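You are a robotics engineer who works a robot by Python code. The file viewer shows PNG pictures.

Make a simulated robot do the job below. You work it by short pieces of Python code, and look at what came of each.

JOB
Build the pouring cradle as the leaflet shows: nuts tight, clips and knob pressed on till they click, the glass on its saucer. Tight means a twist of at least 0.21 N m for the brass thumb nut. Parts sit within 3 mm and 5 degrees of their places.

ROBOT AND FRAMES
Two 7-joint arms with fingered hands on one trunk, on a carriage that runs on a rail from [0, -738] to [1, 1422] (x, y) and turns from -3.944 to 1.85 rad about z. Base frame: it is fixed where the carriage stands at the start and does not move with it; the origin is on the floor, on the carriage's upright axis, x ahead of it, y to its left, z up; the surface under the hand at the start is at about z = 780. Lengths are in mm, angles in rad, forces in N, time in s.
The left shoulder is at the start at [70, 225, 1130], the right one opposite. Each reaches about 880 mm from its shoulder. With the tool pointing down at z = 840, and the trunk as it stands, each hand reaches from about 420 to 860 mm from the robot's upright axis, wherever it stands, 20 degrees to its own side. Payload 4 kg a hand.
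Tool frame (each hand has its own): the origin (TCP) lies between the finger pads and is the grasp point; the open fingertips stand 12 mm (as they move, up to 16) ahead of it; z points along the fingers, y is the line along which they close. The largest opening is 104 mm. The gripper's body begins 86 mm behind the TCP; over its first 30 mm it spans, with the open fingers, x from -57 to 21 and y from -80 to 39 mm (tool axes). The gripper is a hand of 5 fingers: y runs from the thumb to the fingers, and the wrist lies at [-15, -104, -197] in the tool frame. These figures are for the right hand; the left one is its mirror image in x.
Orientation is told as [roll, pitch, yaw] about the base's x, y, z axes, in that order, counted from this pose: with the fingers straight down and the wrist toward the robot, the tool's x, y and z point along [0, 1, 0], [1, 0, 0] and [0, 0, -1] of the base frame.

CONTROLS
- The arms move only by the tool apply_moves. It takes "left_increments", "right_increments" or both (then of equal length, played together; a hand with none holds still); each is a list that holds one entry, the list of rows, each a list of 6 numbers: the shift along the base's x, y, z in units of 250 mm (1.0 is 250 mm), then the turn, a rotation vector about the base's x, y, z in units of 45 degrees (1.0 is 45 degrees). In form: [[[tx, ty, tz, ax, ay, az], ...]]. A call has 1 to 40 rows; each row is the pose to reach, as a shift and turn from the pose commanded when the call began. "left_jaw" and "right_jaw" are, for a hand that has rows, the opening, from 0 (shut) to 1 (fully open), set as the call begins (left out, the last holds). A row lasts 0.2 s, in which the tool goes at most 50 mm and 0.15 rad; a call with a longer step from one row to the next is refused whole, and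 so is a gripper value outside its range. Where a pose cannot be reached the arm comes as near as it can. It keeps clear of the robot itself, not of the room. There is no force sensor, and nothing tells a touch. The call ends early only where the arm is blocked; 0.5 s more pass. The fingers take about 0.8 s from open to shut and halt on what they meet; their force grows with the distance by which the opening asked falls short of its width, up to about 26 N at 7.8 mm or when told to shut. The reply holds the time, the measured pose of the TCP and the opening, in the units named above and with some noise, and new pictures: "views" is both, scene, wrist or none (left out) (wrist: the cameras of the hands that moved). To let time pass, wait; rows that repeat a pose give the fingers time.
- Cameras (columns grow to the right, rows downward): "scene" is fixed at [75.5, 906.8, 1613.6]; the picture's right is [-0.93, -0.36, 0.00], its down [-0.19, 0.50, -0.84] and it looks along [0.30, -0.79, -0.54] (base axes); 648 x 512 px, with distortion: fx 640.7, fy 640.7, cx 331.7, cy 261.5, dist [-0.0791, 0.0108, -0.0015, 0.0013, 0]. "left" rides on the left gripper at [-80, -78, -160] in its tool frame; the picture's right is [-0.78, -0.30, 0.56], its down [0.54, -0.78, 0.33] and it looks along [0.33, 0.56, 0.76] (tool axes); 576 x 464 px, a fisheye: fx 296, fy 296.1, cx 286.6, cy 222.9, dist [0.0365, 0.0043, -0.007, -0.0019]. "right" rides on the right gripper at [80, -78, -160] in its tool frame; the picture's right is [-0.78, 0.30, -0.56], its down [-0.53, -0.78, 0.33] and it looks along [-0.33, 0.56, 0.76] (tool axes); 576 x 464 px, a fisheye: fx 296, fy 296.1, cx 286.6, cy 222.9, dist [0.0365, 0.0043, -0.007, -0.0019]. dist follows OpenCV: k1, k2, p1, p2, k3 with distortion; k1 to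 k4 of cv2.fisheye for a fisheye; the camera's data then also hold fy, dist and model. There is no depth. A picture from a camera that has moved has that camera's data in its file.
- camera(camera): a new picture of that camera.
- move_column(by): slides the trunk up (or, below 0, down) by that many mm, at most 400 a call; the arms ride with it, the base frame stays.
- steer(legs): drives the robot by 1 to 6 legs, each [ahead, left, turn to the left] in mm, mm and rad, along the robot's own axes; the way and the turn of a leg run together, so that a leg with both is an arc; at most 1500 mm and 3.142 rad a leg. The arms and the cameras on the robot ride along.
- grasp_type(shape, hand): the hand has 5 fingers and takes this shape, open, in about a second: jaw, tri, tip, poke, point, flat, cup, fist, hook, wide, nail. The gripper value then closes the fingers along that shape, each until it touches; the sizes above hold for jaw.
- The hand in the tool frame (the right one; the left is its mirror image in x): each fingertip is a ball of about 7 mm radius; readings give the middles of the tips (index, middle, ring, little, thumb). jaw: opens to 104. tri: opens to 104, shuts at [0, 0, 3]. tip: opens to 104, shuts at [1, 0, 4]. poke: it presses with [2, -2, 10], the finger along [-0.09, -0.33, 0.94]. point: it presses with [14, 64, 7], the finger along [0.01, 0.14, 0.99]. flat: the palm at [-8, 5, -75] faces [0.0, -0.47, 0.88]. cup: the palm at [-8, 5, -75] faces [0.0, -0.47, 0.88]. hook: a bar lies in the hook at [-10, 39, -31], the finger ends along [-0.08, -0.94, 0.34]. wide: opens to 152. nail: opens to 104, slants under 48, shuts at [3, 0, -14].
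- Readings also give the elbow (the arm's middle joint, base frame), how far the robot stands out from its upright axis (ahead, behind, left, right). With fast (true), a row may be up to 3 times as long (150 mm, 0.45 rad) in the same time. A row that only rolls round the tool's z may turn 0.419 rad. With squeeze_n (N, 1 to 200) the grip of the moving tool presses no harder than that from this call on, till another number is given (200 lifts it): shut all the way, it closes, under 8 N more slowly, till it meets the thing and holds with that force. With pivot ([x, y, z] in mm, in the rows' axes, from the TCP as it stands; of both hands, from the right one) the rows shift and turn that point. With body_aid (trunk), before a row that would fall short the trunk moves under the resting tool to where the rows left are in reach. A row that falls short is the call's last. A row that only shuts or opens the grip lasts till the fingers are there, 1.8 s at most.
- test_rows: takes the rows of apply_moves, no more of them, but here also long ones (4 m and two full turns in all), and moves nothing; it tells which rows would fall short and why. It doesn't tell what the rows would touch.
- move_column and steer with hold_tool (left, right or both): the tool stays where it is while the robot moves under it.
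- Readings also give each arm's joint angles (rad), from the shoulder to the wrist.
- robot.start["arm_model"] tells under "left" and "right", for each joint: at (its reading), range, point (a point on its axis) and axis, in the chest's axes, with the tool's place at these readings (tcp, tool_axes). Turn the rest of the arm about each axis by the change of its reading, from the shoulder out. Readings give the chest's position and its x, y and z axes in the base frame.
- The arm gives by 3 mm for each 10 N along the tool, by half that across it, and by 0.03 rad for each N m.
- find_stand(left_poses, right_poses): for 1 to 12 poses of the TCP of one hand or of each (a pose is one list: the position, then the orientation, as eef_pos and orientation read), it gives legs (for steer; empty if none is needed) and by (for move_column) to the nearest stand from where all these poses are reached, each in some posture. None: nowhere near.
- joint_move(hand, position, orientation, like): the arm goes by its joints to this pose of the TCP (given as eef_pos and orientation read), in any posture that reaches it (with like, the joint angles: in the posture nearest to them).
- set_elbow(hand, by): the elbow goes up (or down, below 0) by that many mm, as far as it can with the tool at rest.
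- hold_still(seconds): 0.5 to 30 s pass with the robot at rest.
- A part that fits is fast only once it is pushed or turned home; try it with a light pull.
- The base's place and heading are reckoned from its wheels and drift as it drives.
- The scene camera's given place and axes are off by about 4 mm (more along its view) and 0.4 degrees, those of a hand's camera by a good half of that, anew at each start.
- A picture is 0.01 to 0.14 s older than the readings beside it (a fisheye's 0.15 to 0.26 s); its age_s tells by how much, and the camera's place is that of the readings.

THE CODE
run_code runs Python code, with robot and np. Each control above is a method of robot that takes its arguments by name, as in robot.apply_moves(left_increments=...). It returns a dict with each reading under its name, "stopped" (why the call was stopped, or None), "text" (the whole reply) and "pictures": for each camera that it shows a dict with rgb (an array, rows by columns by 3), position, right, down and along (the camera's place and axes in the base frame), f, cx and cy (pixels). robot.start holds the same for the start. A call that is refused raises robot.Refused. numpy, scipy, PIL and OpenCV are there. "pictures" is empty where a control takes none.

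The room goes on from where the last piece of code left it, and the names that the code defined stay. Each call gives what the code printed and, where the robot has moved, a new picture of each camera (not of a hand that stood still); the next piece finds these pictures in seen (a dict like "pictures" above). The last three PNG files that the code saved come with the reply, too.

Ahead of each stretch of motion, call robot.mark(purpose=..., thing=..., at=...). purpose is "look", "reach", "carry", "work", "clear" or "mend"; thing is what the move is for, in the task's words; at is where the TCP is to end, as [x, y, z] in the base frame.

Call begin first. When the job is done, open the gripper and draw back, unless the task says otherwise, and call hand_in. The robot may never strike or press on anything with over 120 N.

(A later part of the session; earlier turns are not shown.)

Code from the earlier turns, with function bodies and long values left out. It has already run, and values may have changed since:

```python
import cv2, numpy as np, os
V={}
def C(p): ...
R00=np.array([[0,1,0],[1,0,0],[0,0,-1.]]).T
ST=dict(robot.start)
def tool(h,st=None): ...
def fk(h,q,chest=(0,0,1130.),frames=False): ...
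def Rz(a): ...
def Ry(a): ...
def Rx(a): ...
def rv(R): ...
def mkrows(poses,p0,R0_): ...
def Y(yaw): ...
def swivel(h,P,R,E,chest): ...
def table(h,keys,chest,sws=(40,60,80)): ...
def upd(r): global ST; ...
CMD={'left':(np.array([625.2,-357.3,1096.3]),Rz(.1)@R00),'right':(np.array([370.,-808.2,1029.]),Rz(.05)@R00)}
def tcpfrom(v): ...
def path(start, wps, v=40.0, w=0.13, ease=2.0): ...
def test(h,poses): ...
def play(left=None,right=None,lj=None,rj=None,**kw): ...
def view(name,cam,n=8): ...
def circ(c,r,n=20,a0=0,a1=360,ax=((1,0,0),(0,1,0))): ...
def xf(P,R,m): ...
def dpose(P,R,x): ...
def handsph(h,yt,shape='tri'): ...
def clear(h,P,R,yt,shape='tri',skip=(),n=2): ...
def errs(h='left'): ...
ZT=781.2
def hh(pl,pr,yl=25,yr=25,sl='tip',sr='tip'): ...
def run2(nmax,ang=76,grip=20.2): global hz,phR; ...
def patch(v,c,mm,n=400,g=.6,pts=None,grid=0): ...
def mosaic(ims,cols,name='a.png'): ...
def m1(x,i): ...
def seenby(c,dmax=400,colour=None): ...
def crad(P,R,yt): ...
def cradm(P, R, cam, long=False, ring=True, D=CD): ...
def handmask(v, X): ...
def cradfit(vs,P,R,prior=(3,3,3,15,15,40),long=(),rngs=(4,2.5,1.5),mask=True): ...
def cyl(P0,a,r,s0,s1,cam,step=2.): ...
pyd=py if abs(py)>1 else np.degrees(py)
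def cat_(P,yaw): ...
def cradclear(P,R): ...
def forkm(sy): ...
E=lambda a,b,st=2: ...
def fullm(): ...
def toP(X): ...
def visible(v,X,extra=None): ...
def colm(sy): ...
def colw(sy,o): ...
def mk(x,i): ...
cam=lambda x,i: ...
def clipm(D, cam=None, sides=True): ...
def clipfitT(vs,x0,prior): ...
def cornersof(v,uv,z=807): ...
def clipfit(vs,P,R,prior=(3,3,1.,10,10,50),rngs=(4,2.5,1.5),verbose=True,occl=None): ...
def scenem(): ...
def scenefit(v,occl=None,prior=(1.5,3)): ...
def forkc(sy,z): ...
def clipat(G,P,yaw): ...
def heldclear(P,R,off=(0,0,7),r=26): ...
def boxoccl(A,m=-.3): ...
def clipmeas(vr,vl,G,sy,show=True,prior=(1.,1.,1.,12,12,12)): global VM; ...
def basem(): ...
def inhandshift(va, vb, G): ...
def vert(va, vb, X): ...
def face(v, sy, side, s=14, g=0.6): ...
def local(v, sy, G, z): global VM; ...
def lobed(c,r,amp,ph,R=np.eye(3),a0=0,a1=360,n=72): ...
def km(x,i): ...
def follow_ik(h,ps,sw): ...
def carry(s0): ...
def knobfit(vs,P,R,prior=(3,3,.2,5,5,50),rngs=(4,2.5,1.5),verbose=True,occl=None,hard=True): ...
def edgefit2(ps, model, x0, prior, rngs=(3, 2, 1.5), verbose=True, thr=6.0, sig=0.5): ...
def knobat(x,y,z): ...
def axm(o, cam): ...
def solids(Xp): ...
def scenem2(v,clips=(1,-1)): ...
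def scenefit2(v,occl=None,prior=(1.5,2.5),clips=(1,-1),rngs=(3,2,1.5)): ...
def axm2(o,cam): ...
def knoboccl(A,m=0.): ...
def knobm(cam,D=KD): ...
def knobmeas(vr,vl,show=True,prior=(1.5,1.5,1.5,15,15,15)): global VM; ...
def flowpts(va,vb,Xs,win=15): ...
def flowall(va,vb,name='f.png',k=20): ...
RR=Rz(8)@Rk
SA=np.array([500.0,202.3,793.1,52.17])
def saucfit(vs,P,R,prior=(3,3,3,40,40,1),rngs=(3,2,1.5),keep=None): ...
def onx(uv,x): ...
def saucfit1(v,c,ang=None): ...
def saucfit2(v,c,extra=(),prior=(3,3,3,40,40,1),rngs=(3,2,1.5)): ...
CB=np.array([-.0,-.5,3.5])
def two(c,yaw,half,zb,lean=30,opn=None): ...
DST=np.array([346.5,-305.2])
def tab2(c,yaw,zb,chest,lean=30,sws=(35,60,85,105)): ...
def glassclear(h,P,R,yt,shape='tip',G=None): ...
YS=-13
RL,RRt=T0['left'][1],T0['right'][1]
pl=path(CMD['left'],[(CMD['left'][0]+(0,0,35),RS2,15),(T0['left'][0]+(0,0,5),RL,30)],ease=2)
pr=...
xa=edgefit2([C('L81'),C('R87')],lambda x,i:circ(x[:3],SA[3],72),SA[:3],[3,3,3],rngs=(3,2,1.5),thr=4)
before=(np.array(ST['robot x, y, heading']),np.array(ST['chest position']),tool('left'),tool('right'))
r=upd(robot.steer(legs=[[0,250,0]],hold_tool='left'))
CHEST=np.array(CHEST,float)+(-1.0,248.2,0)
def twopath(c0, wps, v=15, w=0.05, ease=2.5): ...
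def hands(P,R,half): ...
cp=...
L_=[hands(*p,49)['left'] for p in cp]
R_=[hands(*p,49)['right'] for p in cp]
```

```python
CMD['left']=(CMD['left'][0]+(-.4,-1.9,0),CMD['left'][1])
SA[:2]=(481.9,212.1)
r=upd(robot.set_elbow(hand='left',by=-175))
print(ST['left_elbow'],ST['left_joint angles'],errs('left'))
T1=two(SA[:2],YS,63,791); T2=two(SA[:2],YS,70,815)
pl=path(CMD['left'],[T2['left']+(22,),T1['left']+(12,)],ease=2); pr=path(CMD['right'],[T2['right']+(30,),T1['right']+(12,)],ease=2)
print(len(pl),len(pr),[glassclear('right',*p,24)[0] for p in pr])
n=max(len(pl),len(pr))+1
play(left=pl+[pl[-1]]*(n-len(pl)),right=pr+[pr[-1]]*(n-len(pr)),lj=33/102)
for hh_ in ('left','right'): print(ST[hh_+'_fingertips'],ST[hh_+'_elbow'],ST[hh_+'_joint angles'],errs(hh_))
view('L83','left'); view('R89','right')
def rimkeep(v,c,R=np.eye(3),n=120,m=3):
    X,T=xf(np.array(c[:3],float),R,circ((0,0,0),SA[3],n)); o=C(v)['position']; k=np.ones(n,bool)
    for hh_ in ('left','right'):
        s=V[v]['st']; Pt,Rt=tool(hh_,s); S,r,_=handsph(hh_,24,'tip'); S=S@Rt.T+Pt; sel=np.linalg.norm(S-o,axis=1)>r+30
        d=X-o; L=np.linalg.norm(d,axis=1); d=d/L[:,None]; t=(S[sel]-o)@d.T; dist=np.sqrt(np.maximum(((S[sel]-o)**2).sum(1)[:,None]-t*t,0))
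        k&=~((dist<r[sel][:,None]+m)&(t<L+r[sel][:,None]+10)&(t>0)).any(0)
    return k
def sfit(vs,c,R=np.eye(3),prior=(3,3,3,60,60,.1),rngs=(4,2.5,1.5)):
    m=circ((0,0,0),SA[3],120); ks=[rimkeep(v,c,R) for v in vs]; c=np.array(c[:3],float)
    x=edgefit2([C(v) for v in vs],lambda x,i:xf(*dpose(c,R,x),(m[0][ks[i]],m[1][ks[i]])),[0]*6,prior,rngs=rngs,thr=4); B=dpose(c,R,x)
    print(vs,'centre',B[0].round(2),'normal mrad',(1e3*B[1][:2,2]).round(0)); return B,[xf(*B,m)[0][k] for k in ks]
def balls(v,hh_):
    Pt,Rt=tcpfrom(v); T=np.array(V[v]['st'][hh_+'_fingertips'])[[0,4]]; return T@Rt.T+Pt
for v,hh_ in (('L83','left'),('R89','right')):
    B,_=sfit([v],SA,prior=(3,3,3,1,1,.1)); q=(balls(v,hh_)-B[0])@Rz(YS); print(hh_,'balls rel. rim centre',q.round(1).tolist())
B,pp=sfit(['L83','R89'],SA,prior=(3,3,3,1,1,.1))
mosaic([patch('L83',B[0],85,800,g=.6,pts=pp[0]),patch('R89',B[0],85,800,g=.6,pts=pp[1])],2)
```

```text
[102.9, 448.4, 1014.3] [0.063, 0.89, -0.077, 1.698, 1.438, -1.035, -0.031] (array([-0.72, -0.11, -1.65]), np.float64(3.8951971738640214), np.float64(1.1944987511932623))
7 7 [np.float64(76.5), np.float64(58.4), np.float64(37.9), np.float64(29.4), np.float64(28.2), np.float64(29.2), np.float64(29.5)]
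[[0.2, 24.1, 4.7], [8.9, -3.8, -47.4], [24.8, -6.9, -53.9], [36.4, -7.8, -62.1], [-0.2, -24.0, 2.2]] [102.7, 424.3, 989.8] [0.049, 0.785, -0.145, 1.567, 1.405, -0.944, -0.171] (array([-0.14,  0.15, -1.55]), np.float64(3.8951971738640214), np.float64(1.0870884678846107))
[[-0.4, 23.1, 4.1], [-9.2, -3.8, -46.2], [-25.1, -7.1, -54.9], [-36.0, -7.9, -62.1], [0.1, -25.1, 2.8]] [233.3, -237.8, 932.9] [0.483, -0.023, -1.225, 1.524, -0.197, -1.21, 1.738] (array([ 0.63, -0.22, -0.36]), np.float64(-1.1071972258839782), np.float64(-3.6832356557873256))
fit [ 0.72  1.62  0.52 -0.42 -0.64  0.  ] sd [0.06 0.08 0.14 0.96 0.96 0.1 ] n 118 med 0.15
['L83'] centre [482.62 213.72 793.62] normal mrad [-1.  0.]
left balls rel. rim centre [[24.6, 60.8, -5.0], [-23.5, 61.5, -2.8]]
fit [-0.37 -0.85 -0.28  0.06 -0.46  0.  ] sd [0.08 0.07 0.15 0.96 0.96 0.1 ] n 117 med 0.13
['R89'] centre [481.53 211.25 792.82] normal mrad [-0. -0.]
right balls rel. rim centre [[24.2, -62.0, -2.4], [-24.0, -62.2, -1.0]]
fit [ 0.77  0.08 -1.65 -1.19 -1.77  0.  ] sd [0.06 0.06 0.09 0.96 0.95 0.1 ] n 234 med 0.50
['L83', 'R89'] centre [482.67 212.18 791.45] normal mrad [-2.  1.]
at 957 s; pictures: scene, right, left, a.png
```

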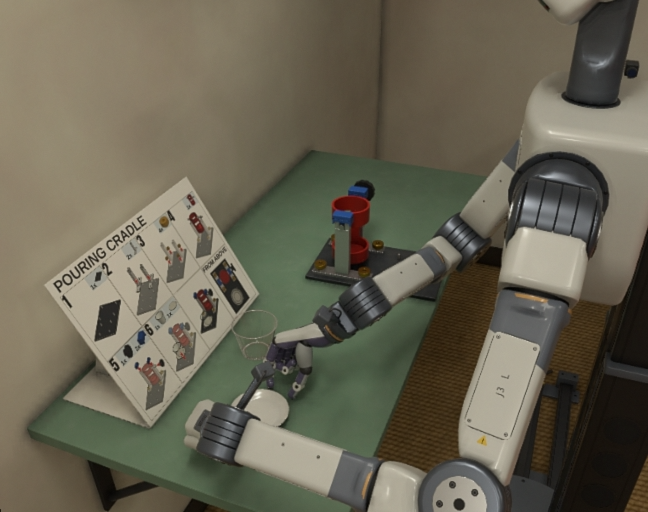

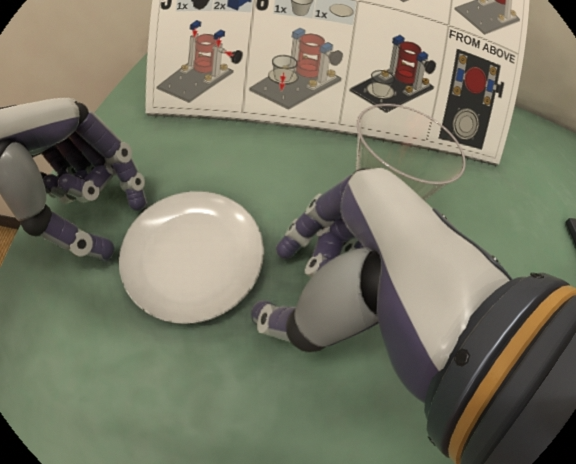

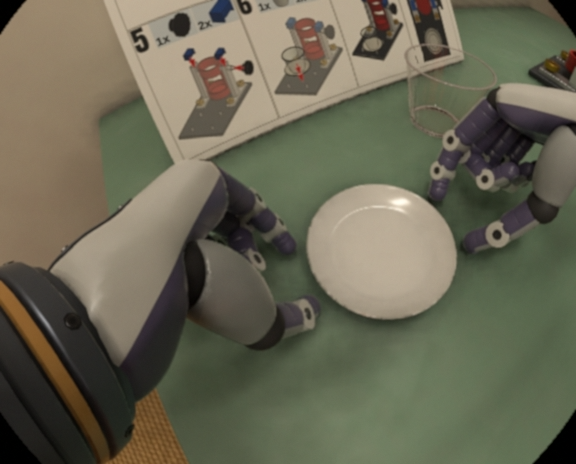

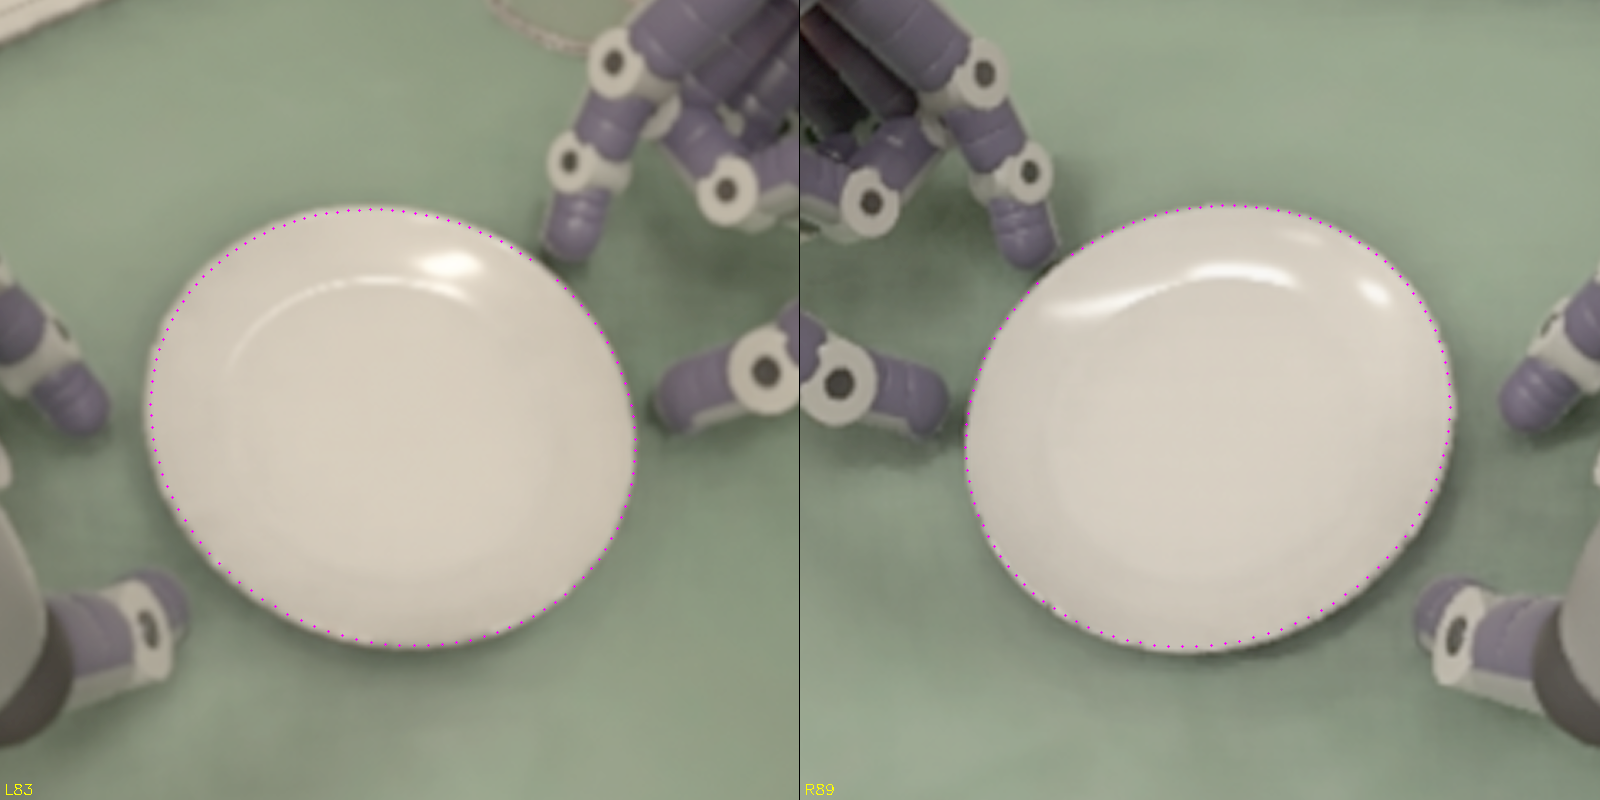

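```python
OFF={'left':np.array([-.4,0,-.8,-2.4]),'right':np.array([0,0,-2.9,-1.6])}
def two2(c,yaw,half,zb,lean=30):
    out={}
    for hh_,sg in (('left',1),('right',-1)):
        o=OFF[hh_]; R=Rz(yaw)@Ry(o[3])@R00@Ry(-lean*sg); b=np.array([c[0],c[1],zb+o[2]])+Rz(yaw)@np.array([o[0],sg*(half+o[1]),0])
        out[hh_]=(b-R@CB,R)
    return out
def go2(states,ease=1.5,hold=1,w=.05,run=True):
    # states: ((x,y,zb,yaw,half),v); both hands on one shared timing
    global S2
    Q=[np.array(S2,float)]+[np.array(s[0],float) for s in states]; T=[0]
    for i,s in enumerate(states):
        d=Q[i+1]-Q[i]; T.append(T[-1]+max(np.linalg.norm(d[:3])/s[1],abs(d[4])/s[1],abs(np.radians(d[3]))/w,.05))
    n=int(np.ceil(T[-1]+ease-1e-6)); T=np.array(T)*((n-ease)/T[-1]); Q=np.array(Q); out=[]
    for i in range(1,n+1):
        ts=np.clip(i-ease*np.linspace(0,1,21),0,T[-1]); out.append(np.array([np.interp(ts,T,Q[:,j]).mean() for j in range(5)]))
    out[-1]=Q[-1]; out+=[Q[-1]]*hold; H=[two2(q[:2],q[3],q[4],q[2]) for q in out]
    L_,R_=[x['left'] for x in H],[x['right'] for x in H]
    if not run: return L_,R_,out
    play(left=L_,right=R_); S2=Q[-1]
def look2(l,r,c,R=np.eye(3),rngs=(5,3,1.5),prior=(4,4,4,80,80,.1)):
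    view(l,'left'); view(r,'right'); ims=[]; Bs=[]
    for v,hh_ in ((l,'left'),(r,'right')):
        B,pp=sfit([v],c,R,prior=prior,rngs=rngs); q=(balls(v,hh_)-B[0])@B[1]@Rz(S2[3]); print('  ',hh_,'balls rel. rim',q.round(1).tolist(),'err',(errs(hh_)[0]@Rz(S2[3])).round(1),[ST[hh_+'_fingertips'][i] for i in (0,4)])
        ims.append(patch(v,B[0],85,800,g=.6,pts=pp[0])); Bs.append(B)
    mosaic(ims,2); return Bs
S2=np.array([*SA[:2],791,YS,63])
robot.mark(purpose='reach',thing='saucer',at=list(two2(SA[:2],YS,49,791)['left'][0]))
go2([((*SA[:2],791,YS,61),1.2),((*SA[:2],791,YS,49),2.5)])
Bs=look2('L84','R90',(*SA[:2],796))
```

```text
fit [ 1.17  1.26 -2.44  5.06 -7.91  0.  ] sd [0.09 0.12 0.26 3.79 3.87 0.1 ] n 90 med 0.11
['L84'] centre [483.07 213.36 793.56] normal mrad [-8. -5.]
   left balls rel. rim [[24.6, 50.8, -1.4], [-23.7, 50.8, -4.0]] err [2.1 3.1 0.9] [[0.3, 23.8, 2.6], [0.9, -24.6, 3.1]]
fit [  1.05   0.1   -2.52   6.26 -11.29   0.  ] sd [0.11 0.12 0.28 4.24 4.43 0.1 ] n 90 med 0.10
['R90'] centre [482.95 212.2  793.48] normal mrad [-11.  -6.]
   right balls rel. rim [[24.3, -49.9, -2.3], [-24.9, -51.2, -2.8]] err [ 1.3 -1.1  3. ] [[-0.3, 24.0, 4.3], [-1.2, -25.2, 3.3]]
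at 959 s; pictures: scene, right, left, a.png
```

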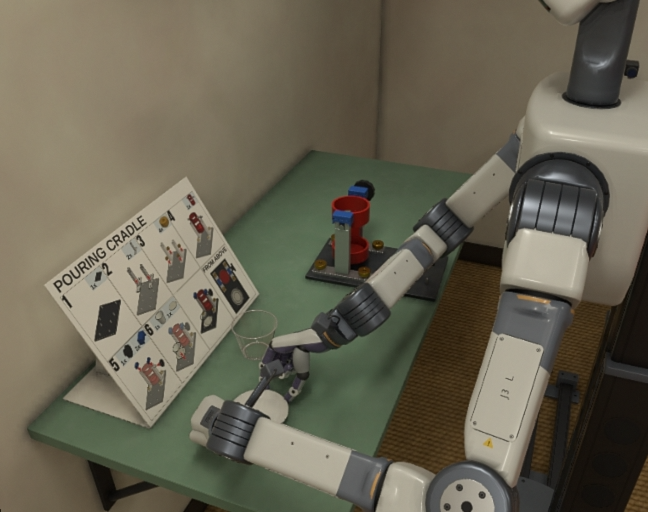

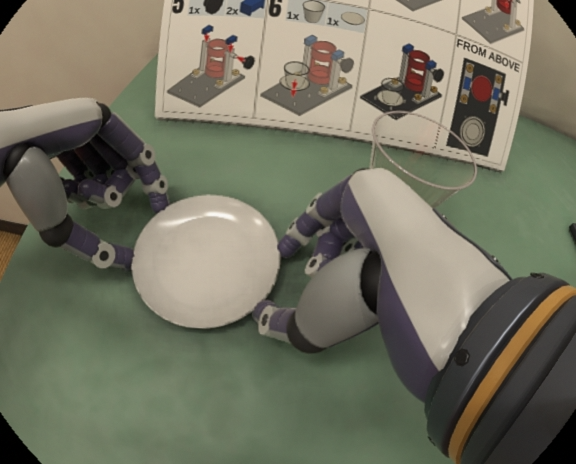

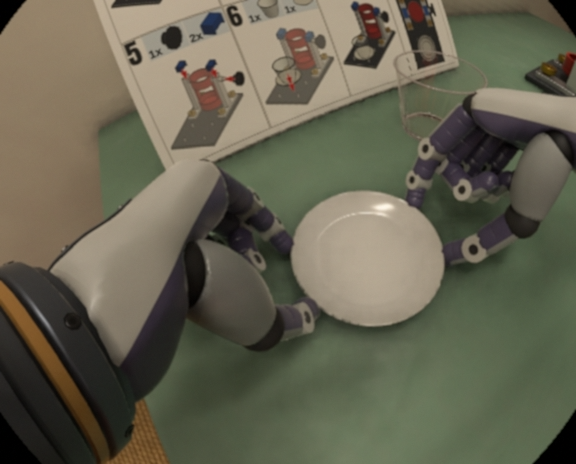

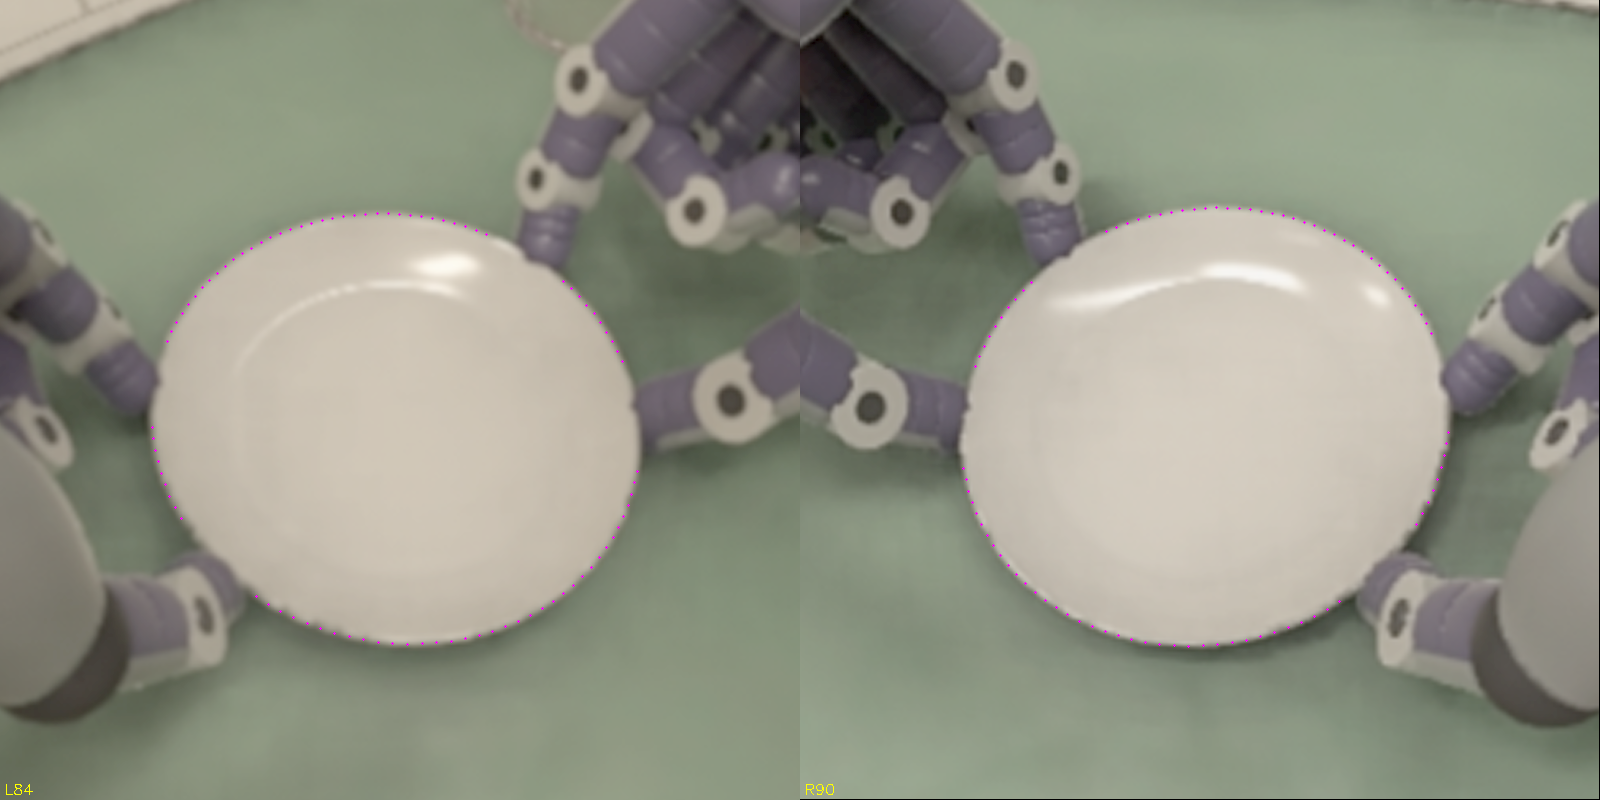

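```python
robot.mark(purpose='carry',thing='saucer',at=list(two2(DST,pyd,49,802)['left'][0]))
go2([((*SA[:2],804,YS,48.5),3.5)],hold=2)
Bs=look2('L85','R91',(483,212.7,804),rngs=(7,4,2,1.5))
```

```text
fit [-10.67   0.99   2.48  20.78 393.69  -0.  ] sd [0.14 0.17 0.39 4.27 3.68 0.1 ] n 58 med 0.25
['L85'] centre [472.33 213.69 806.48] normal mrad [384. -20.]
   left balls rel. rim [[32.2, 49.9, 13.2], [-12.5, 50.3, -7.4]] err [ 0.2  0.8 -1.1] [[0.5, 24.2, 3.5], [0.2, -25.0, 3.5]]
fit [ -6.6   -1.64  15.64 107.61 137.09  -0.  ] sd [ 0.19  0.18  0.5  14.74  9.75  0.1 ] n 45 med 0.41
['R91'] centre [476.4  211.06 819.64] normal mrad [ 136. -107.]
   right balls rel. rim [[33.6, -46.6, -9.9], [-14.8, -46.8, -18.0]] err [ 1.5  0.1 -0.5] [[-0.3, 24.0, 4.3], [0.3, -25.1, 3.4]]
at 961 s; pictures: scene, right, left, a.png
```

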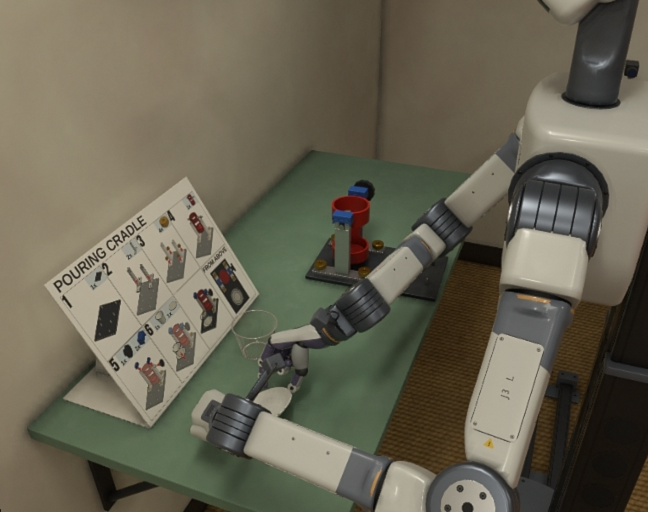

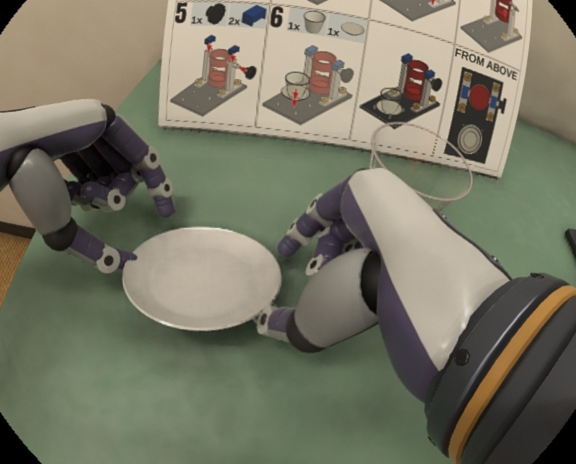

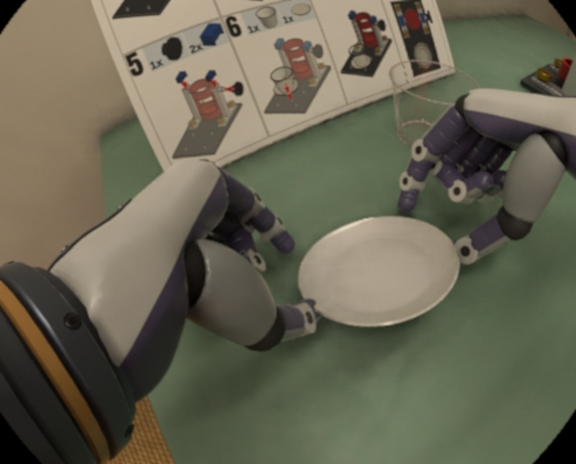

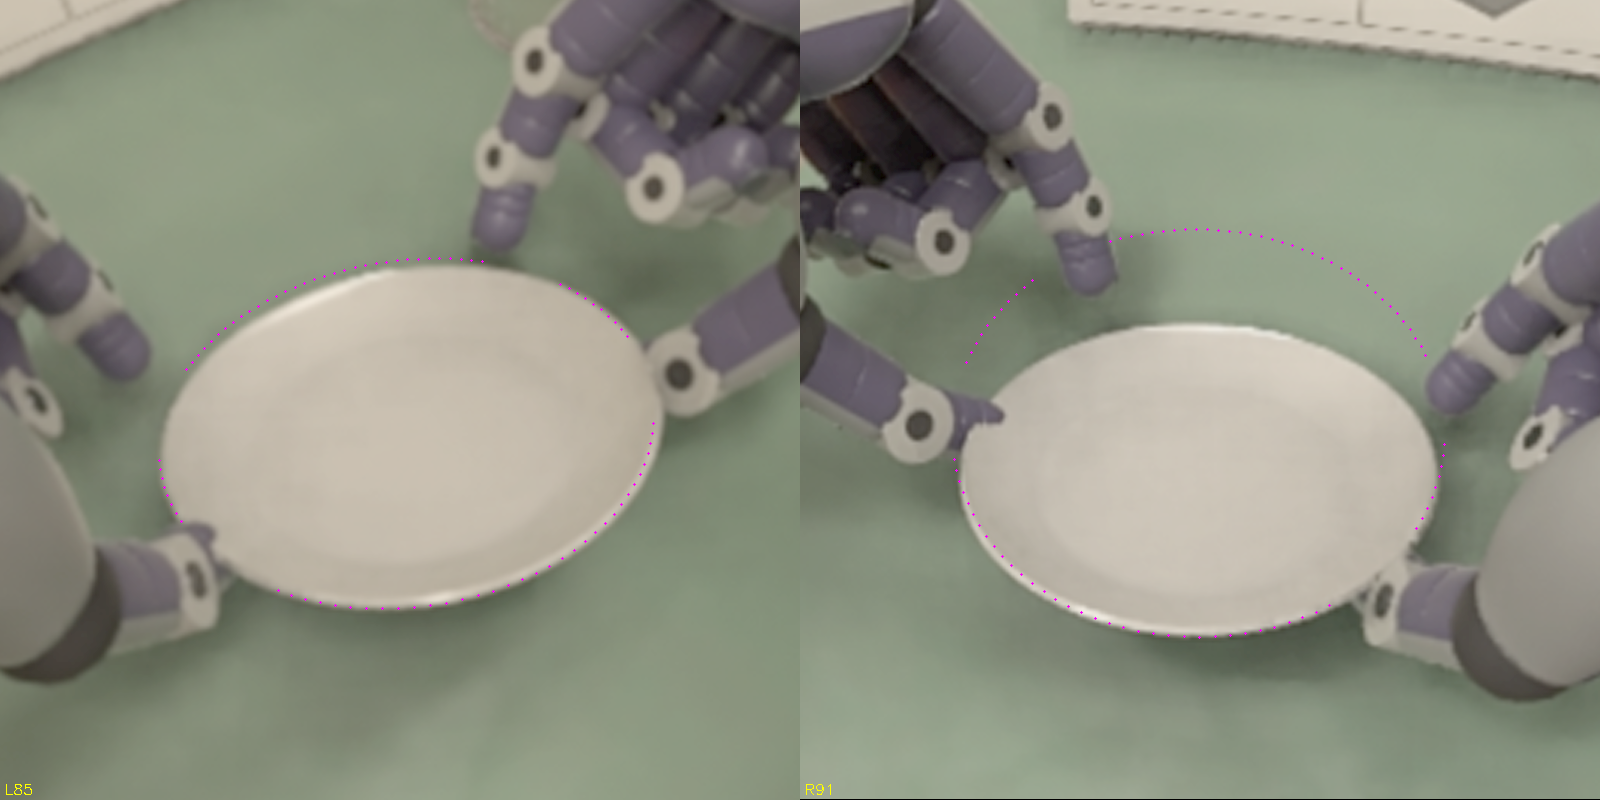

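```python
R0_=Rz(YS)@Ry(25)@Rz(-YS)
Bl,_=sfit(['L85'],(472.3,213.7,806.5),R0_,prior=(4,4,4,80,80,.1),rngs=(5,3,2,1.5))
Bl,pl_=sfit(['L85'],*Bl,prior=(4,4,4,80,80,.1),rngs=(3,2,1.5))
Br,_=sfit(['R91'],*Bl,prior=(4,4,4,80,80,.1),rngs=(5,3,2,1.5))
Br,pr_=sfit(['R91'],*Br,prior=(4,4,4,80,80,.1),rngs=(3,2,1.5))
for v,hh_,B in (('L85','left',Bl),('R91','right',Br)):
    q=(balls(v,hh_)-B[0])@B[1]@Rz(YS); print(hh_,q.round(1).tolist(),np.hypot(q[:,0],q[:,1]),balls(v,hh_).round(1))
bl,br=balls('L85','left'),balls('R91','right')
mosaic([patch('L85',Bl[0],70,780,g=.7,pts=pl_[0]),patch('R91',Br[0],70,780,g=.7,pts=pr_[0]),patch('L85',br[1],25,780,g=.7,pts=br),patch('R91',bl[1],25,780,g=.7,pts=bl)],2)
```

```text
fit [ -1.69   0.49   1.59 -74.46  17.74   0.  ] sd [0.08 0.12 0.25 2.1  2.38 0.1 ] n 100 med 0.10
['L85'] centre [470.61 214.19 808.09] normal mrad [428. -28.]
fit [ 0.01 -0.01 -0.01 -0.23 -0.01  0.  ] sd [0.08 0.13 0.26 2.11 2.49 0.1 ] n 98 med 0.10
['L85'] centre [470.62 214.18 808.08] normal mrad [428. -27.]
fit [ 0.78 -2.44 -0.82  7.88 -1.69 -0.  ] sd [0.11 0.09 0.24 2.33 2.14 0.1 ] n 100 med 0.09
['R91'] centre [471.39 211.74 807.26] normal mrad [426. -35.]
fit [-0.01 -0.01  0.    0.41  0.16 -0.  ] sd [0.11 0.1  0.25 2.43 2.15 0.1 ] n 94 med 0.10
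['R91'] centre [471.38 211.73 807.26] normal mrad [426. -35.]
left [[33.0, 50.4, 14.2], [-10.6, 50.2, -8.5]] [60.29 51.3 ] [[516.9 255.  803.1]
 [469.  265.7 801.1]]
right [[36.8, -44.6, 7.2], [-7.5, -44.5, -14.0]] [57.84 45.08] [[496.7 159.6 801.2]
 [448.9 170.7 800.8]]
at 961 s; pictures: a.png
```

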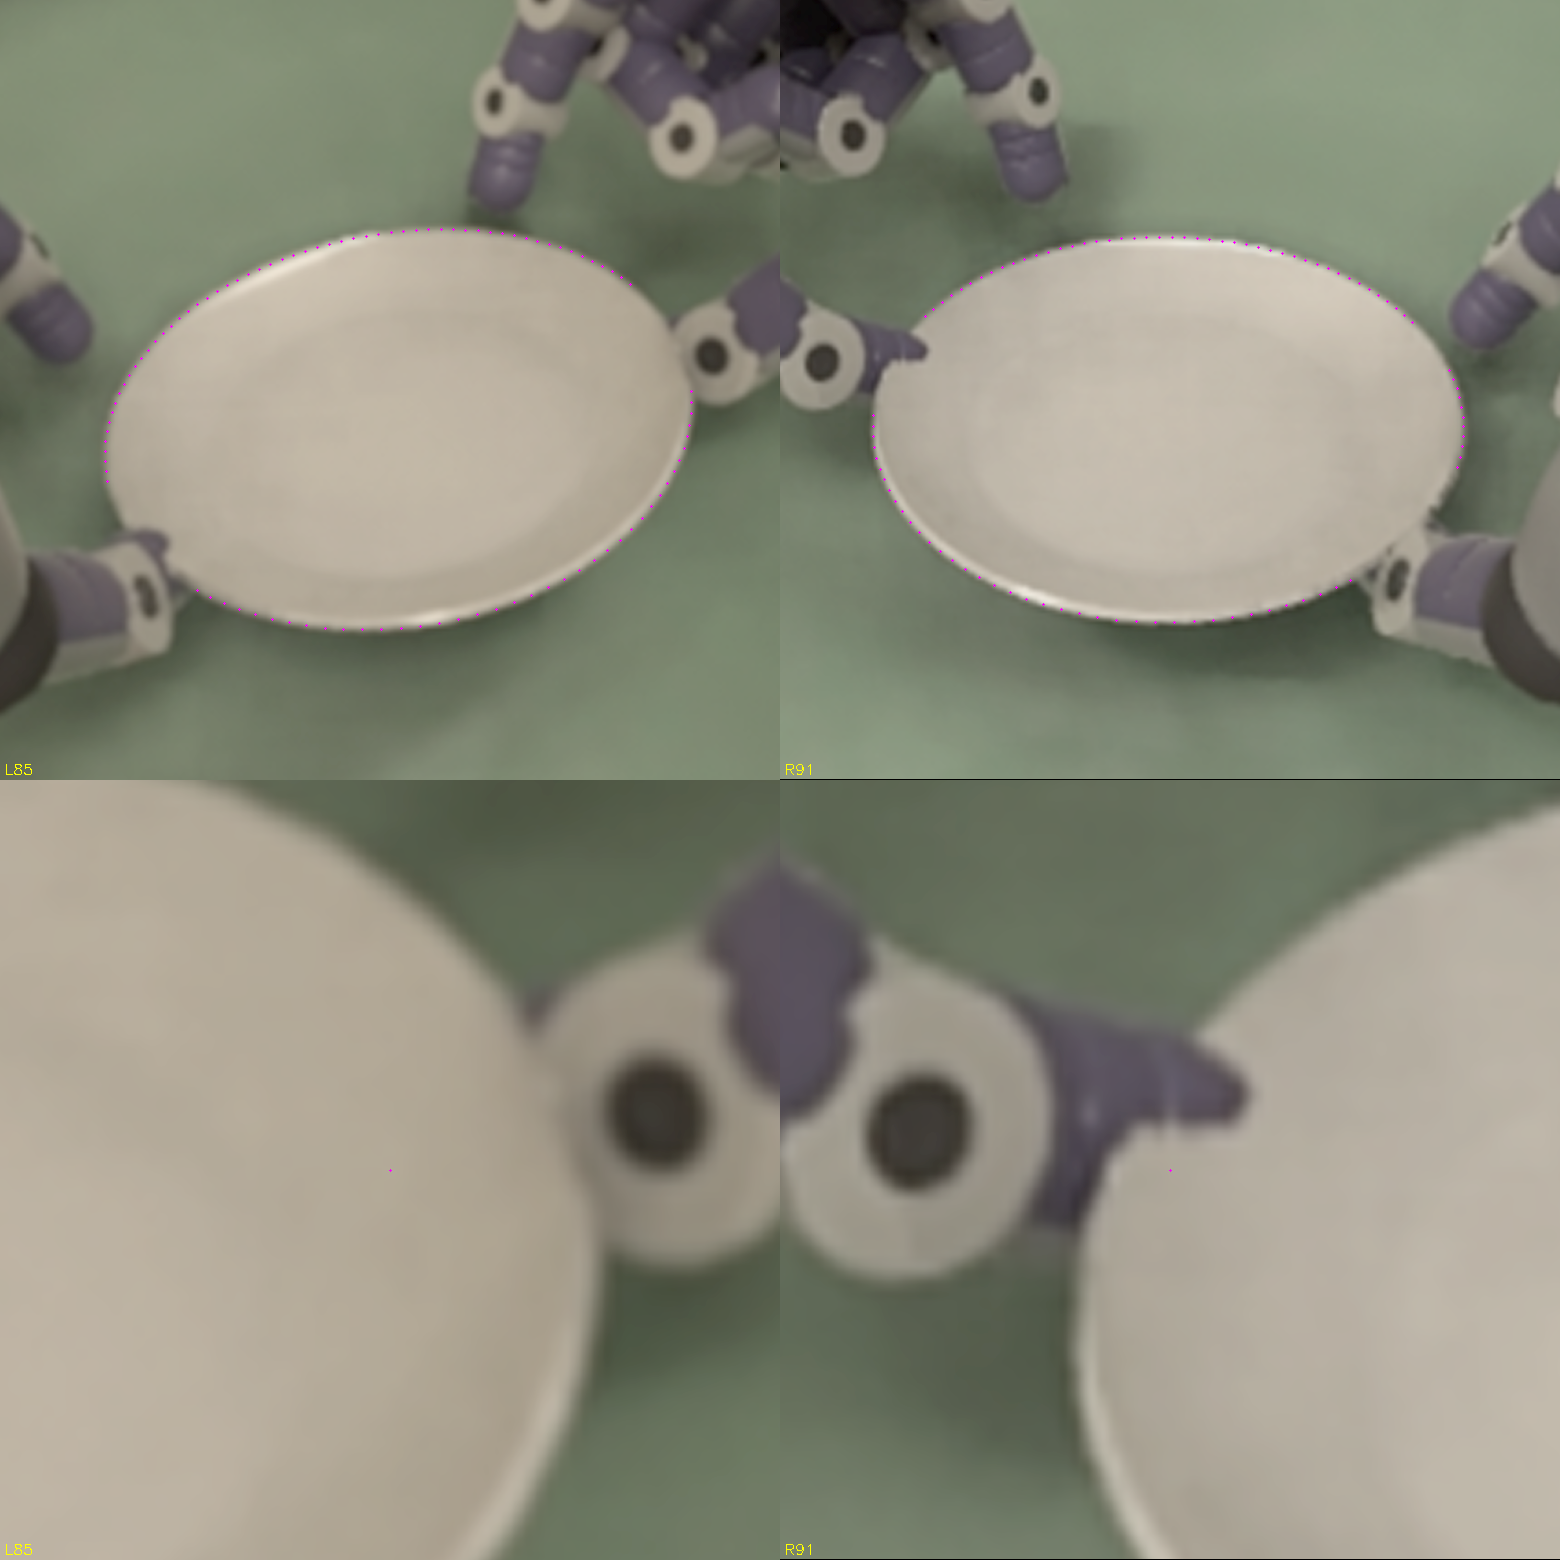

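```python
Bm=((Bl[0]+Br[0])/2,Br[1]); n_=Bm[1][:,2]; d_=np.array([n_[0],n_[1],0]); d_/=np.linalg.norm(d_); tau=np.arccos(n_[2])
print(np.degrees(tau),d_,'foot radius',(Bm[0][2]-11.9*np.cos(tau)-ZT)/np.sin(tau))
SC=Bm[0]+d_*(36.7*np.cos(tau)-11.9*np.sin(tau)-36.7); print(SC)
def fork(yaw,eps): return Rz(yaw)@Rx(-(90-eps))@Y(-90)
CP=np.array([0,0,3.5])
def pinchpt(c,psi,tau,z0=None,r=44.,zl=6.3):
    z0=ZT if z0 is None else z0; t=np.radians(tau); a=r+36.7
    return np.array([c[0],c[1],z0])+Rz(psi)@np.array([0,-36.7+a*np.cos(t)-zl*np.sin(t),a*np.sin(t)+zl*np.cos(t)])
def presspose(c,psi,u,z,lean=10):
    R=Rz(psi)@Ry(-1.6)@R00@Ry(lean); return np.array([c[0],c[1],ZT+z])+Rz(psi)@np.array([0,-u,0])-R@CB,R
for psi in (0,8,16):
    R=fork(psi,52); P=pinchpt(SC,psi,18)-R@CP; pp_=presspose(SC,psi,50,14)
    print(psi,glassclear('right',*pp_,13),hh([(P,R)],[pp_],16,13,'tri','tip'),clear('left',P,R,16,'tri',n=1))
    table('left',[('pinch',P,R)],CHEST,(35,50,65,85)); table('right',[('press',*pp_)],CHEST,(20,35,50,65))
for eps,tau_ in ((42,6),(47,6),(42,25)):
    R=fork(pyd,eps); P=pinchpt(DST,pyd,tau_,792.7)-R@CP; print(eps,P,clear('left',P,R,9,'tri',n=4)); table('left',[('place',P,R)],CHEST,(35,50,65,85))
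```

```text
25.333191713937747 [ 1.   -0.08  0.  ] foot radius 36.725711701830235
[462.41 213.66 807.67]
0 (np.float64(29.7), 'curl') [61] 14.7:table/thumb
  pinch  |  0.3  0.5  0.0  1.1  1.8 -1.8 -1.7 z956 m0.2 |  0.3  0.7 -0.2  1.1  2.0 -1.7 -1.8 z979 m0.3 |  0.4  0.8 -0.5  1.1  2.2 -1.6 -1.9 z1006 m0.4 |  0.5  0.9 -0.9  1.1  2.5 -1.4 -2.0 z1051 m0.3
  press  |  0.5 -0.2 -1.1  1.4 -0.2 -1.4  1.2 z939 m0.2 |  0.6 -0.1 -1.3  1.4 -0.1 -1.4  1.4 z961 m0.3 |  0.8 -0.1 -1.5  1.4  0.1 -1.4  1.6 z992 m0.3 |  0.9 -0.1 -1.6  1.4  0.2 -1.4  1.7 z1023 m0.3
8 (np.float64(21.3), 'curl') [61] 14.7:table/thumb
  pinch  |  0.2  0.5  0.1  1.2  1.8 -1.7 -1.7 z945 m0.3 |  0.2  0.7 -0.1  1.2  2.0 -1.5 -1.7 z970 m0.5 |  0.2  0.8 -0.3  1.2  2.2 -1.4 -1.8 z1002 m0.6 |  0.4  1.0 -0.7  1.2  2.5 -1.3 -1.9 z1044 m0.4
  press  |  0.5 -0.2 -1.1  1.4 -0.2 -1.3  1.1 z936 m0.2 |  0.6 -0.1 -1.2  1.4 -0.0 -1.3  1.2 z958 m0.3 |  0.8 -0.1 -1.4  1.4  0.1 -1.3  1.4 z989 m0.3 |  0.9 -0.1 -1.6  1.4  0.3 -1.3  1.6 z1028 m0.3
16 (np.float64(17.3), 'curl') [61] 14.7:table/thumb
  pinch  |  0.1  0.5  0.2  1.4  1.8 -1.6 -1.6 z937 m0.5 |  0.0  0.7 -0.0  1.4  2.0 -1.4 -1.7 z965 m0.6 |  0.1  0.8 -0.2  1.4  2.2 -1.3 -1.7 z991 m0.7 |  0.2  1.0 -0.6  1.4  2.5 -1.1 -1.9 z1045 m0.3
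  press  |  0.5 -0.2 -1.0  1.4 -0.0 -1.2  0.9 z939 m0.2 |  0.6 -0.1 -1.2  1.4  0.1 -1.2  1.1 z962 m0.3 |  0.8 -0.1 -1.4  1.4  0.2 -1.2  1.3 z994 m0.3 |  0.9 -0.0 -1.6  1.4  0.3 -1.1  1.4 z1025 m0.4
42 [ 343.92 -259.77  809.74] 1.5:plate/thumb 13.0:table/thumb 21.4:gNL/idx 21.6:gFL/mid
  place  |  0.4  0.2 -1.2  1.5  2.1 -0.4 -1.7 z919 m0.6 |  0.5  0.2 -1.4  1.5  2.5 -0.3 -2.0 z940 m0.4 |  0.7  0.2 -1.7  1.5 -2.7 -0.2 -2.8 z978 m0.1 |  0.9  0.2 -2.0  1.5 -2.0 -0.4  3.0 z1023 m0.0
47 [ 343.93 -259.99  809.96] 2.1:plate/thumb 13.6:table/thumb 21.3:gNL/idx 21.5:gFL/mid
  place  |  0.4  0.2 -1.2  1.5  1.7 -0.4 -1.3 z922 m0.6 |  0.6  0.2 -1.4  1.5  2.1 -0.2 -1.5 z950 m0.6 | --------------------------------------------- |  1.0  0.2 -2.0  1.5 -1.9 -0.3  2.8 z1032 m0.2
42 [ 344.43 -268.88  834.86] 26.7:plate/thumb 34.0:gNL/thumb 34.2:gFL/thumb 38.2:table/thumb
  place  |  0.4  0.2 -1.2  1.5  1.9 -0.4 -1.5 z923 m0.6 |  0.5  0.2 -1.4  1.5  2.3 -0.2 -1.7 z945 m0.6 |  0.8  0.2 -1.7  1.5 -2.6 -0.2 -2.9 z987 m0.1 |  1.0  0.2 -2.0  1.5 -1.9 -0.4  2.9 z1035 m0.1
at 961 s; pictures: none, as the robot has not moved
```

```python
for yw in (13,20,26):
    R=fork(yw,43); P=pinchpt(DST,yw,6,792.7)-R@CP; print(yw,clear('left',P,R,9,'tri',n=4)); table('left',[('place',P,R)],CHEST,(20,35,50,65))
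robot.mark(purpose='mend',thing='saucer',at=list(two2(SA[:2],YS,66,792)['left'][0]))
go2([((*SA[:2],792.5,YS,50),3.5),((*SA[:2],792.5,YS,62),2.),((*SA[:2],795,YS,68),4.)],hold=1)
Bs=look2('L86','R92',(*SC[:2],793.1),rngs=(8,5,3,1.5),prior=(6,6,2,30,30,.1))
```

```text
13 1.7:plate/thumb 13.2:table/thumb 15.6:gNL/idx 27.8:gFL/mid
  place  |  0.2  0.2 -1.1  1.6  1.6 -0.3 -1.3 z898 m0.6 |  0.3  0.2 -1.3  1.6  1.9 -0.1 -1.5 z916 m0.6 |  0.5  0.3 -1.5  1.6 -2.0 -0.1  2.5 z942 m0.5 |  0.7  0.3 -1.8  1.6 -1.6 -0.3  2.3 z976 m0.7
20 1.7:plate/thumb 12.1:gNL/idx 13.2:table/thumb 32.4:gFL/mid
  place  |  0.2  0.2 -1.1  1.6  1.1 -0.1 -0.9 z897 m0.6 |  0.3  0.2 -1.4  1.6 -1.0 -0.1  1.4 z914 m0.6 |  0.5  0.3 -1.6  1.6 -1.3 -0.3  1.8 z940 m0.7 |  0.7  0.2 -1.8  1.6 -1.3 -0.5  2.0 z973 m0.6
26 1.7:plate/thumb 8.6:gNL/thumb 13.2:table/thumb 36.3:gFL/mid
  place  |  0.2  0.2 -1.3  1.7 -0.8 -0.1  1.1 z899 m0.6 |  0.4  0.2 -1.5  1.7 -1.1 -0.3  1.6 z918 m0.6 |  0.5  0.2 -1.7  1.7 -1.2 -0.5  1.7 z939 m0.6 |  0.7  0.2 -1.9  1.7 -1.1 -0.6  1.9 z971 m0.6
fit [ -1.06  -4.03  -3.67 -26.9   57.13   0.  ] sd [ 0.41  0.31  0.76 10.28  9.39  0.1 ] n 47 med 0.37
['L86'] centre [461.34 209.63 789.43] normal mrad [57. 27.]
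   left balls rel. rim [[43.5, 75.5, 9.4], [-5.5, 75.3, 4.9]] err [-0.4  0.8 -1.9] [[0.5, 24.2, 3.5], [0.2, -25.0, 3.5]]
fit [ 11.4   -1.11  -3.12  12.79 -81.31  -0.  ] sd [0.18 0.17 0.61 9.74 7.13 0.1 ] n 84 med 0.39
['R92'] centre [473.81 212.55 789.98] normal mrad [-81. -13.]
   right balls rel. rim [[35.0, -65.9, 1.6], [-14.0, -65.7, 4.9]] err [ 2.1 -0.1  0.2] [[-0.3, 24.0, 4.3], [0.3, -25.1, 3.4]]
at 964 s; pictures: scene, right, left, a.png
```

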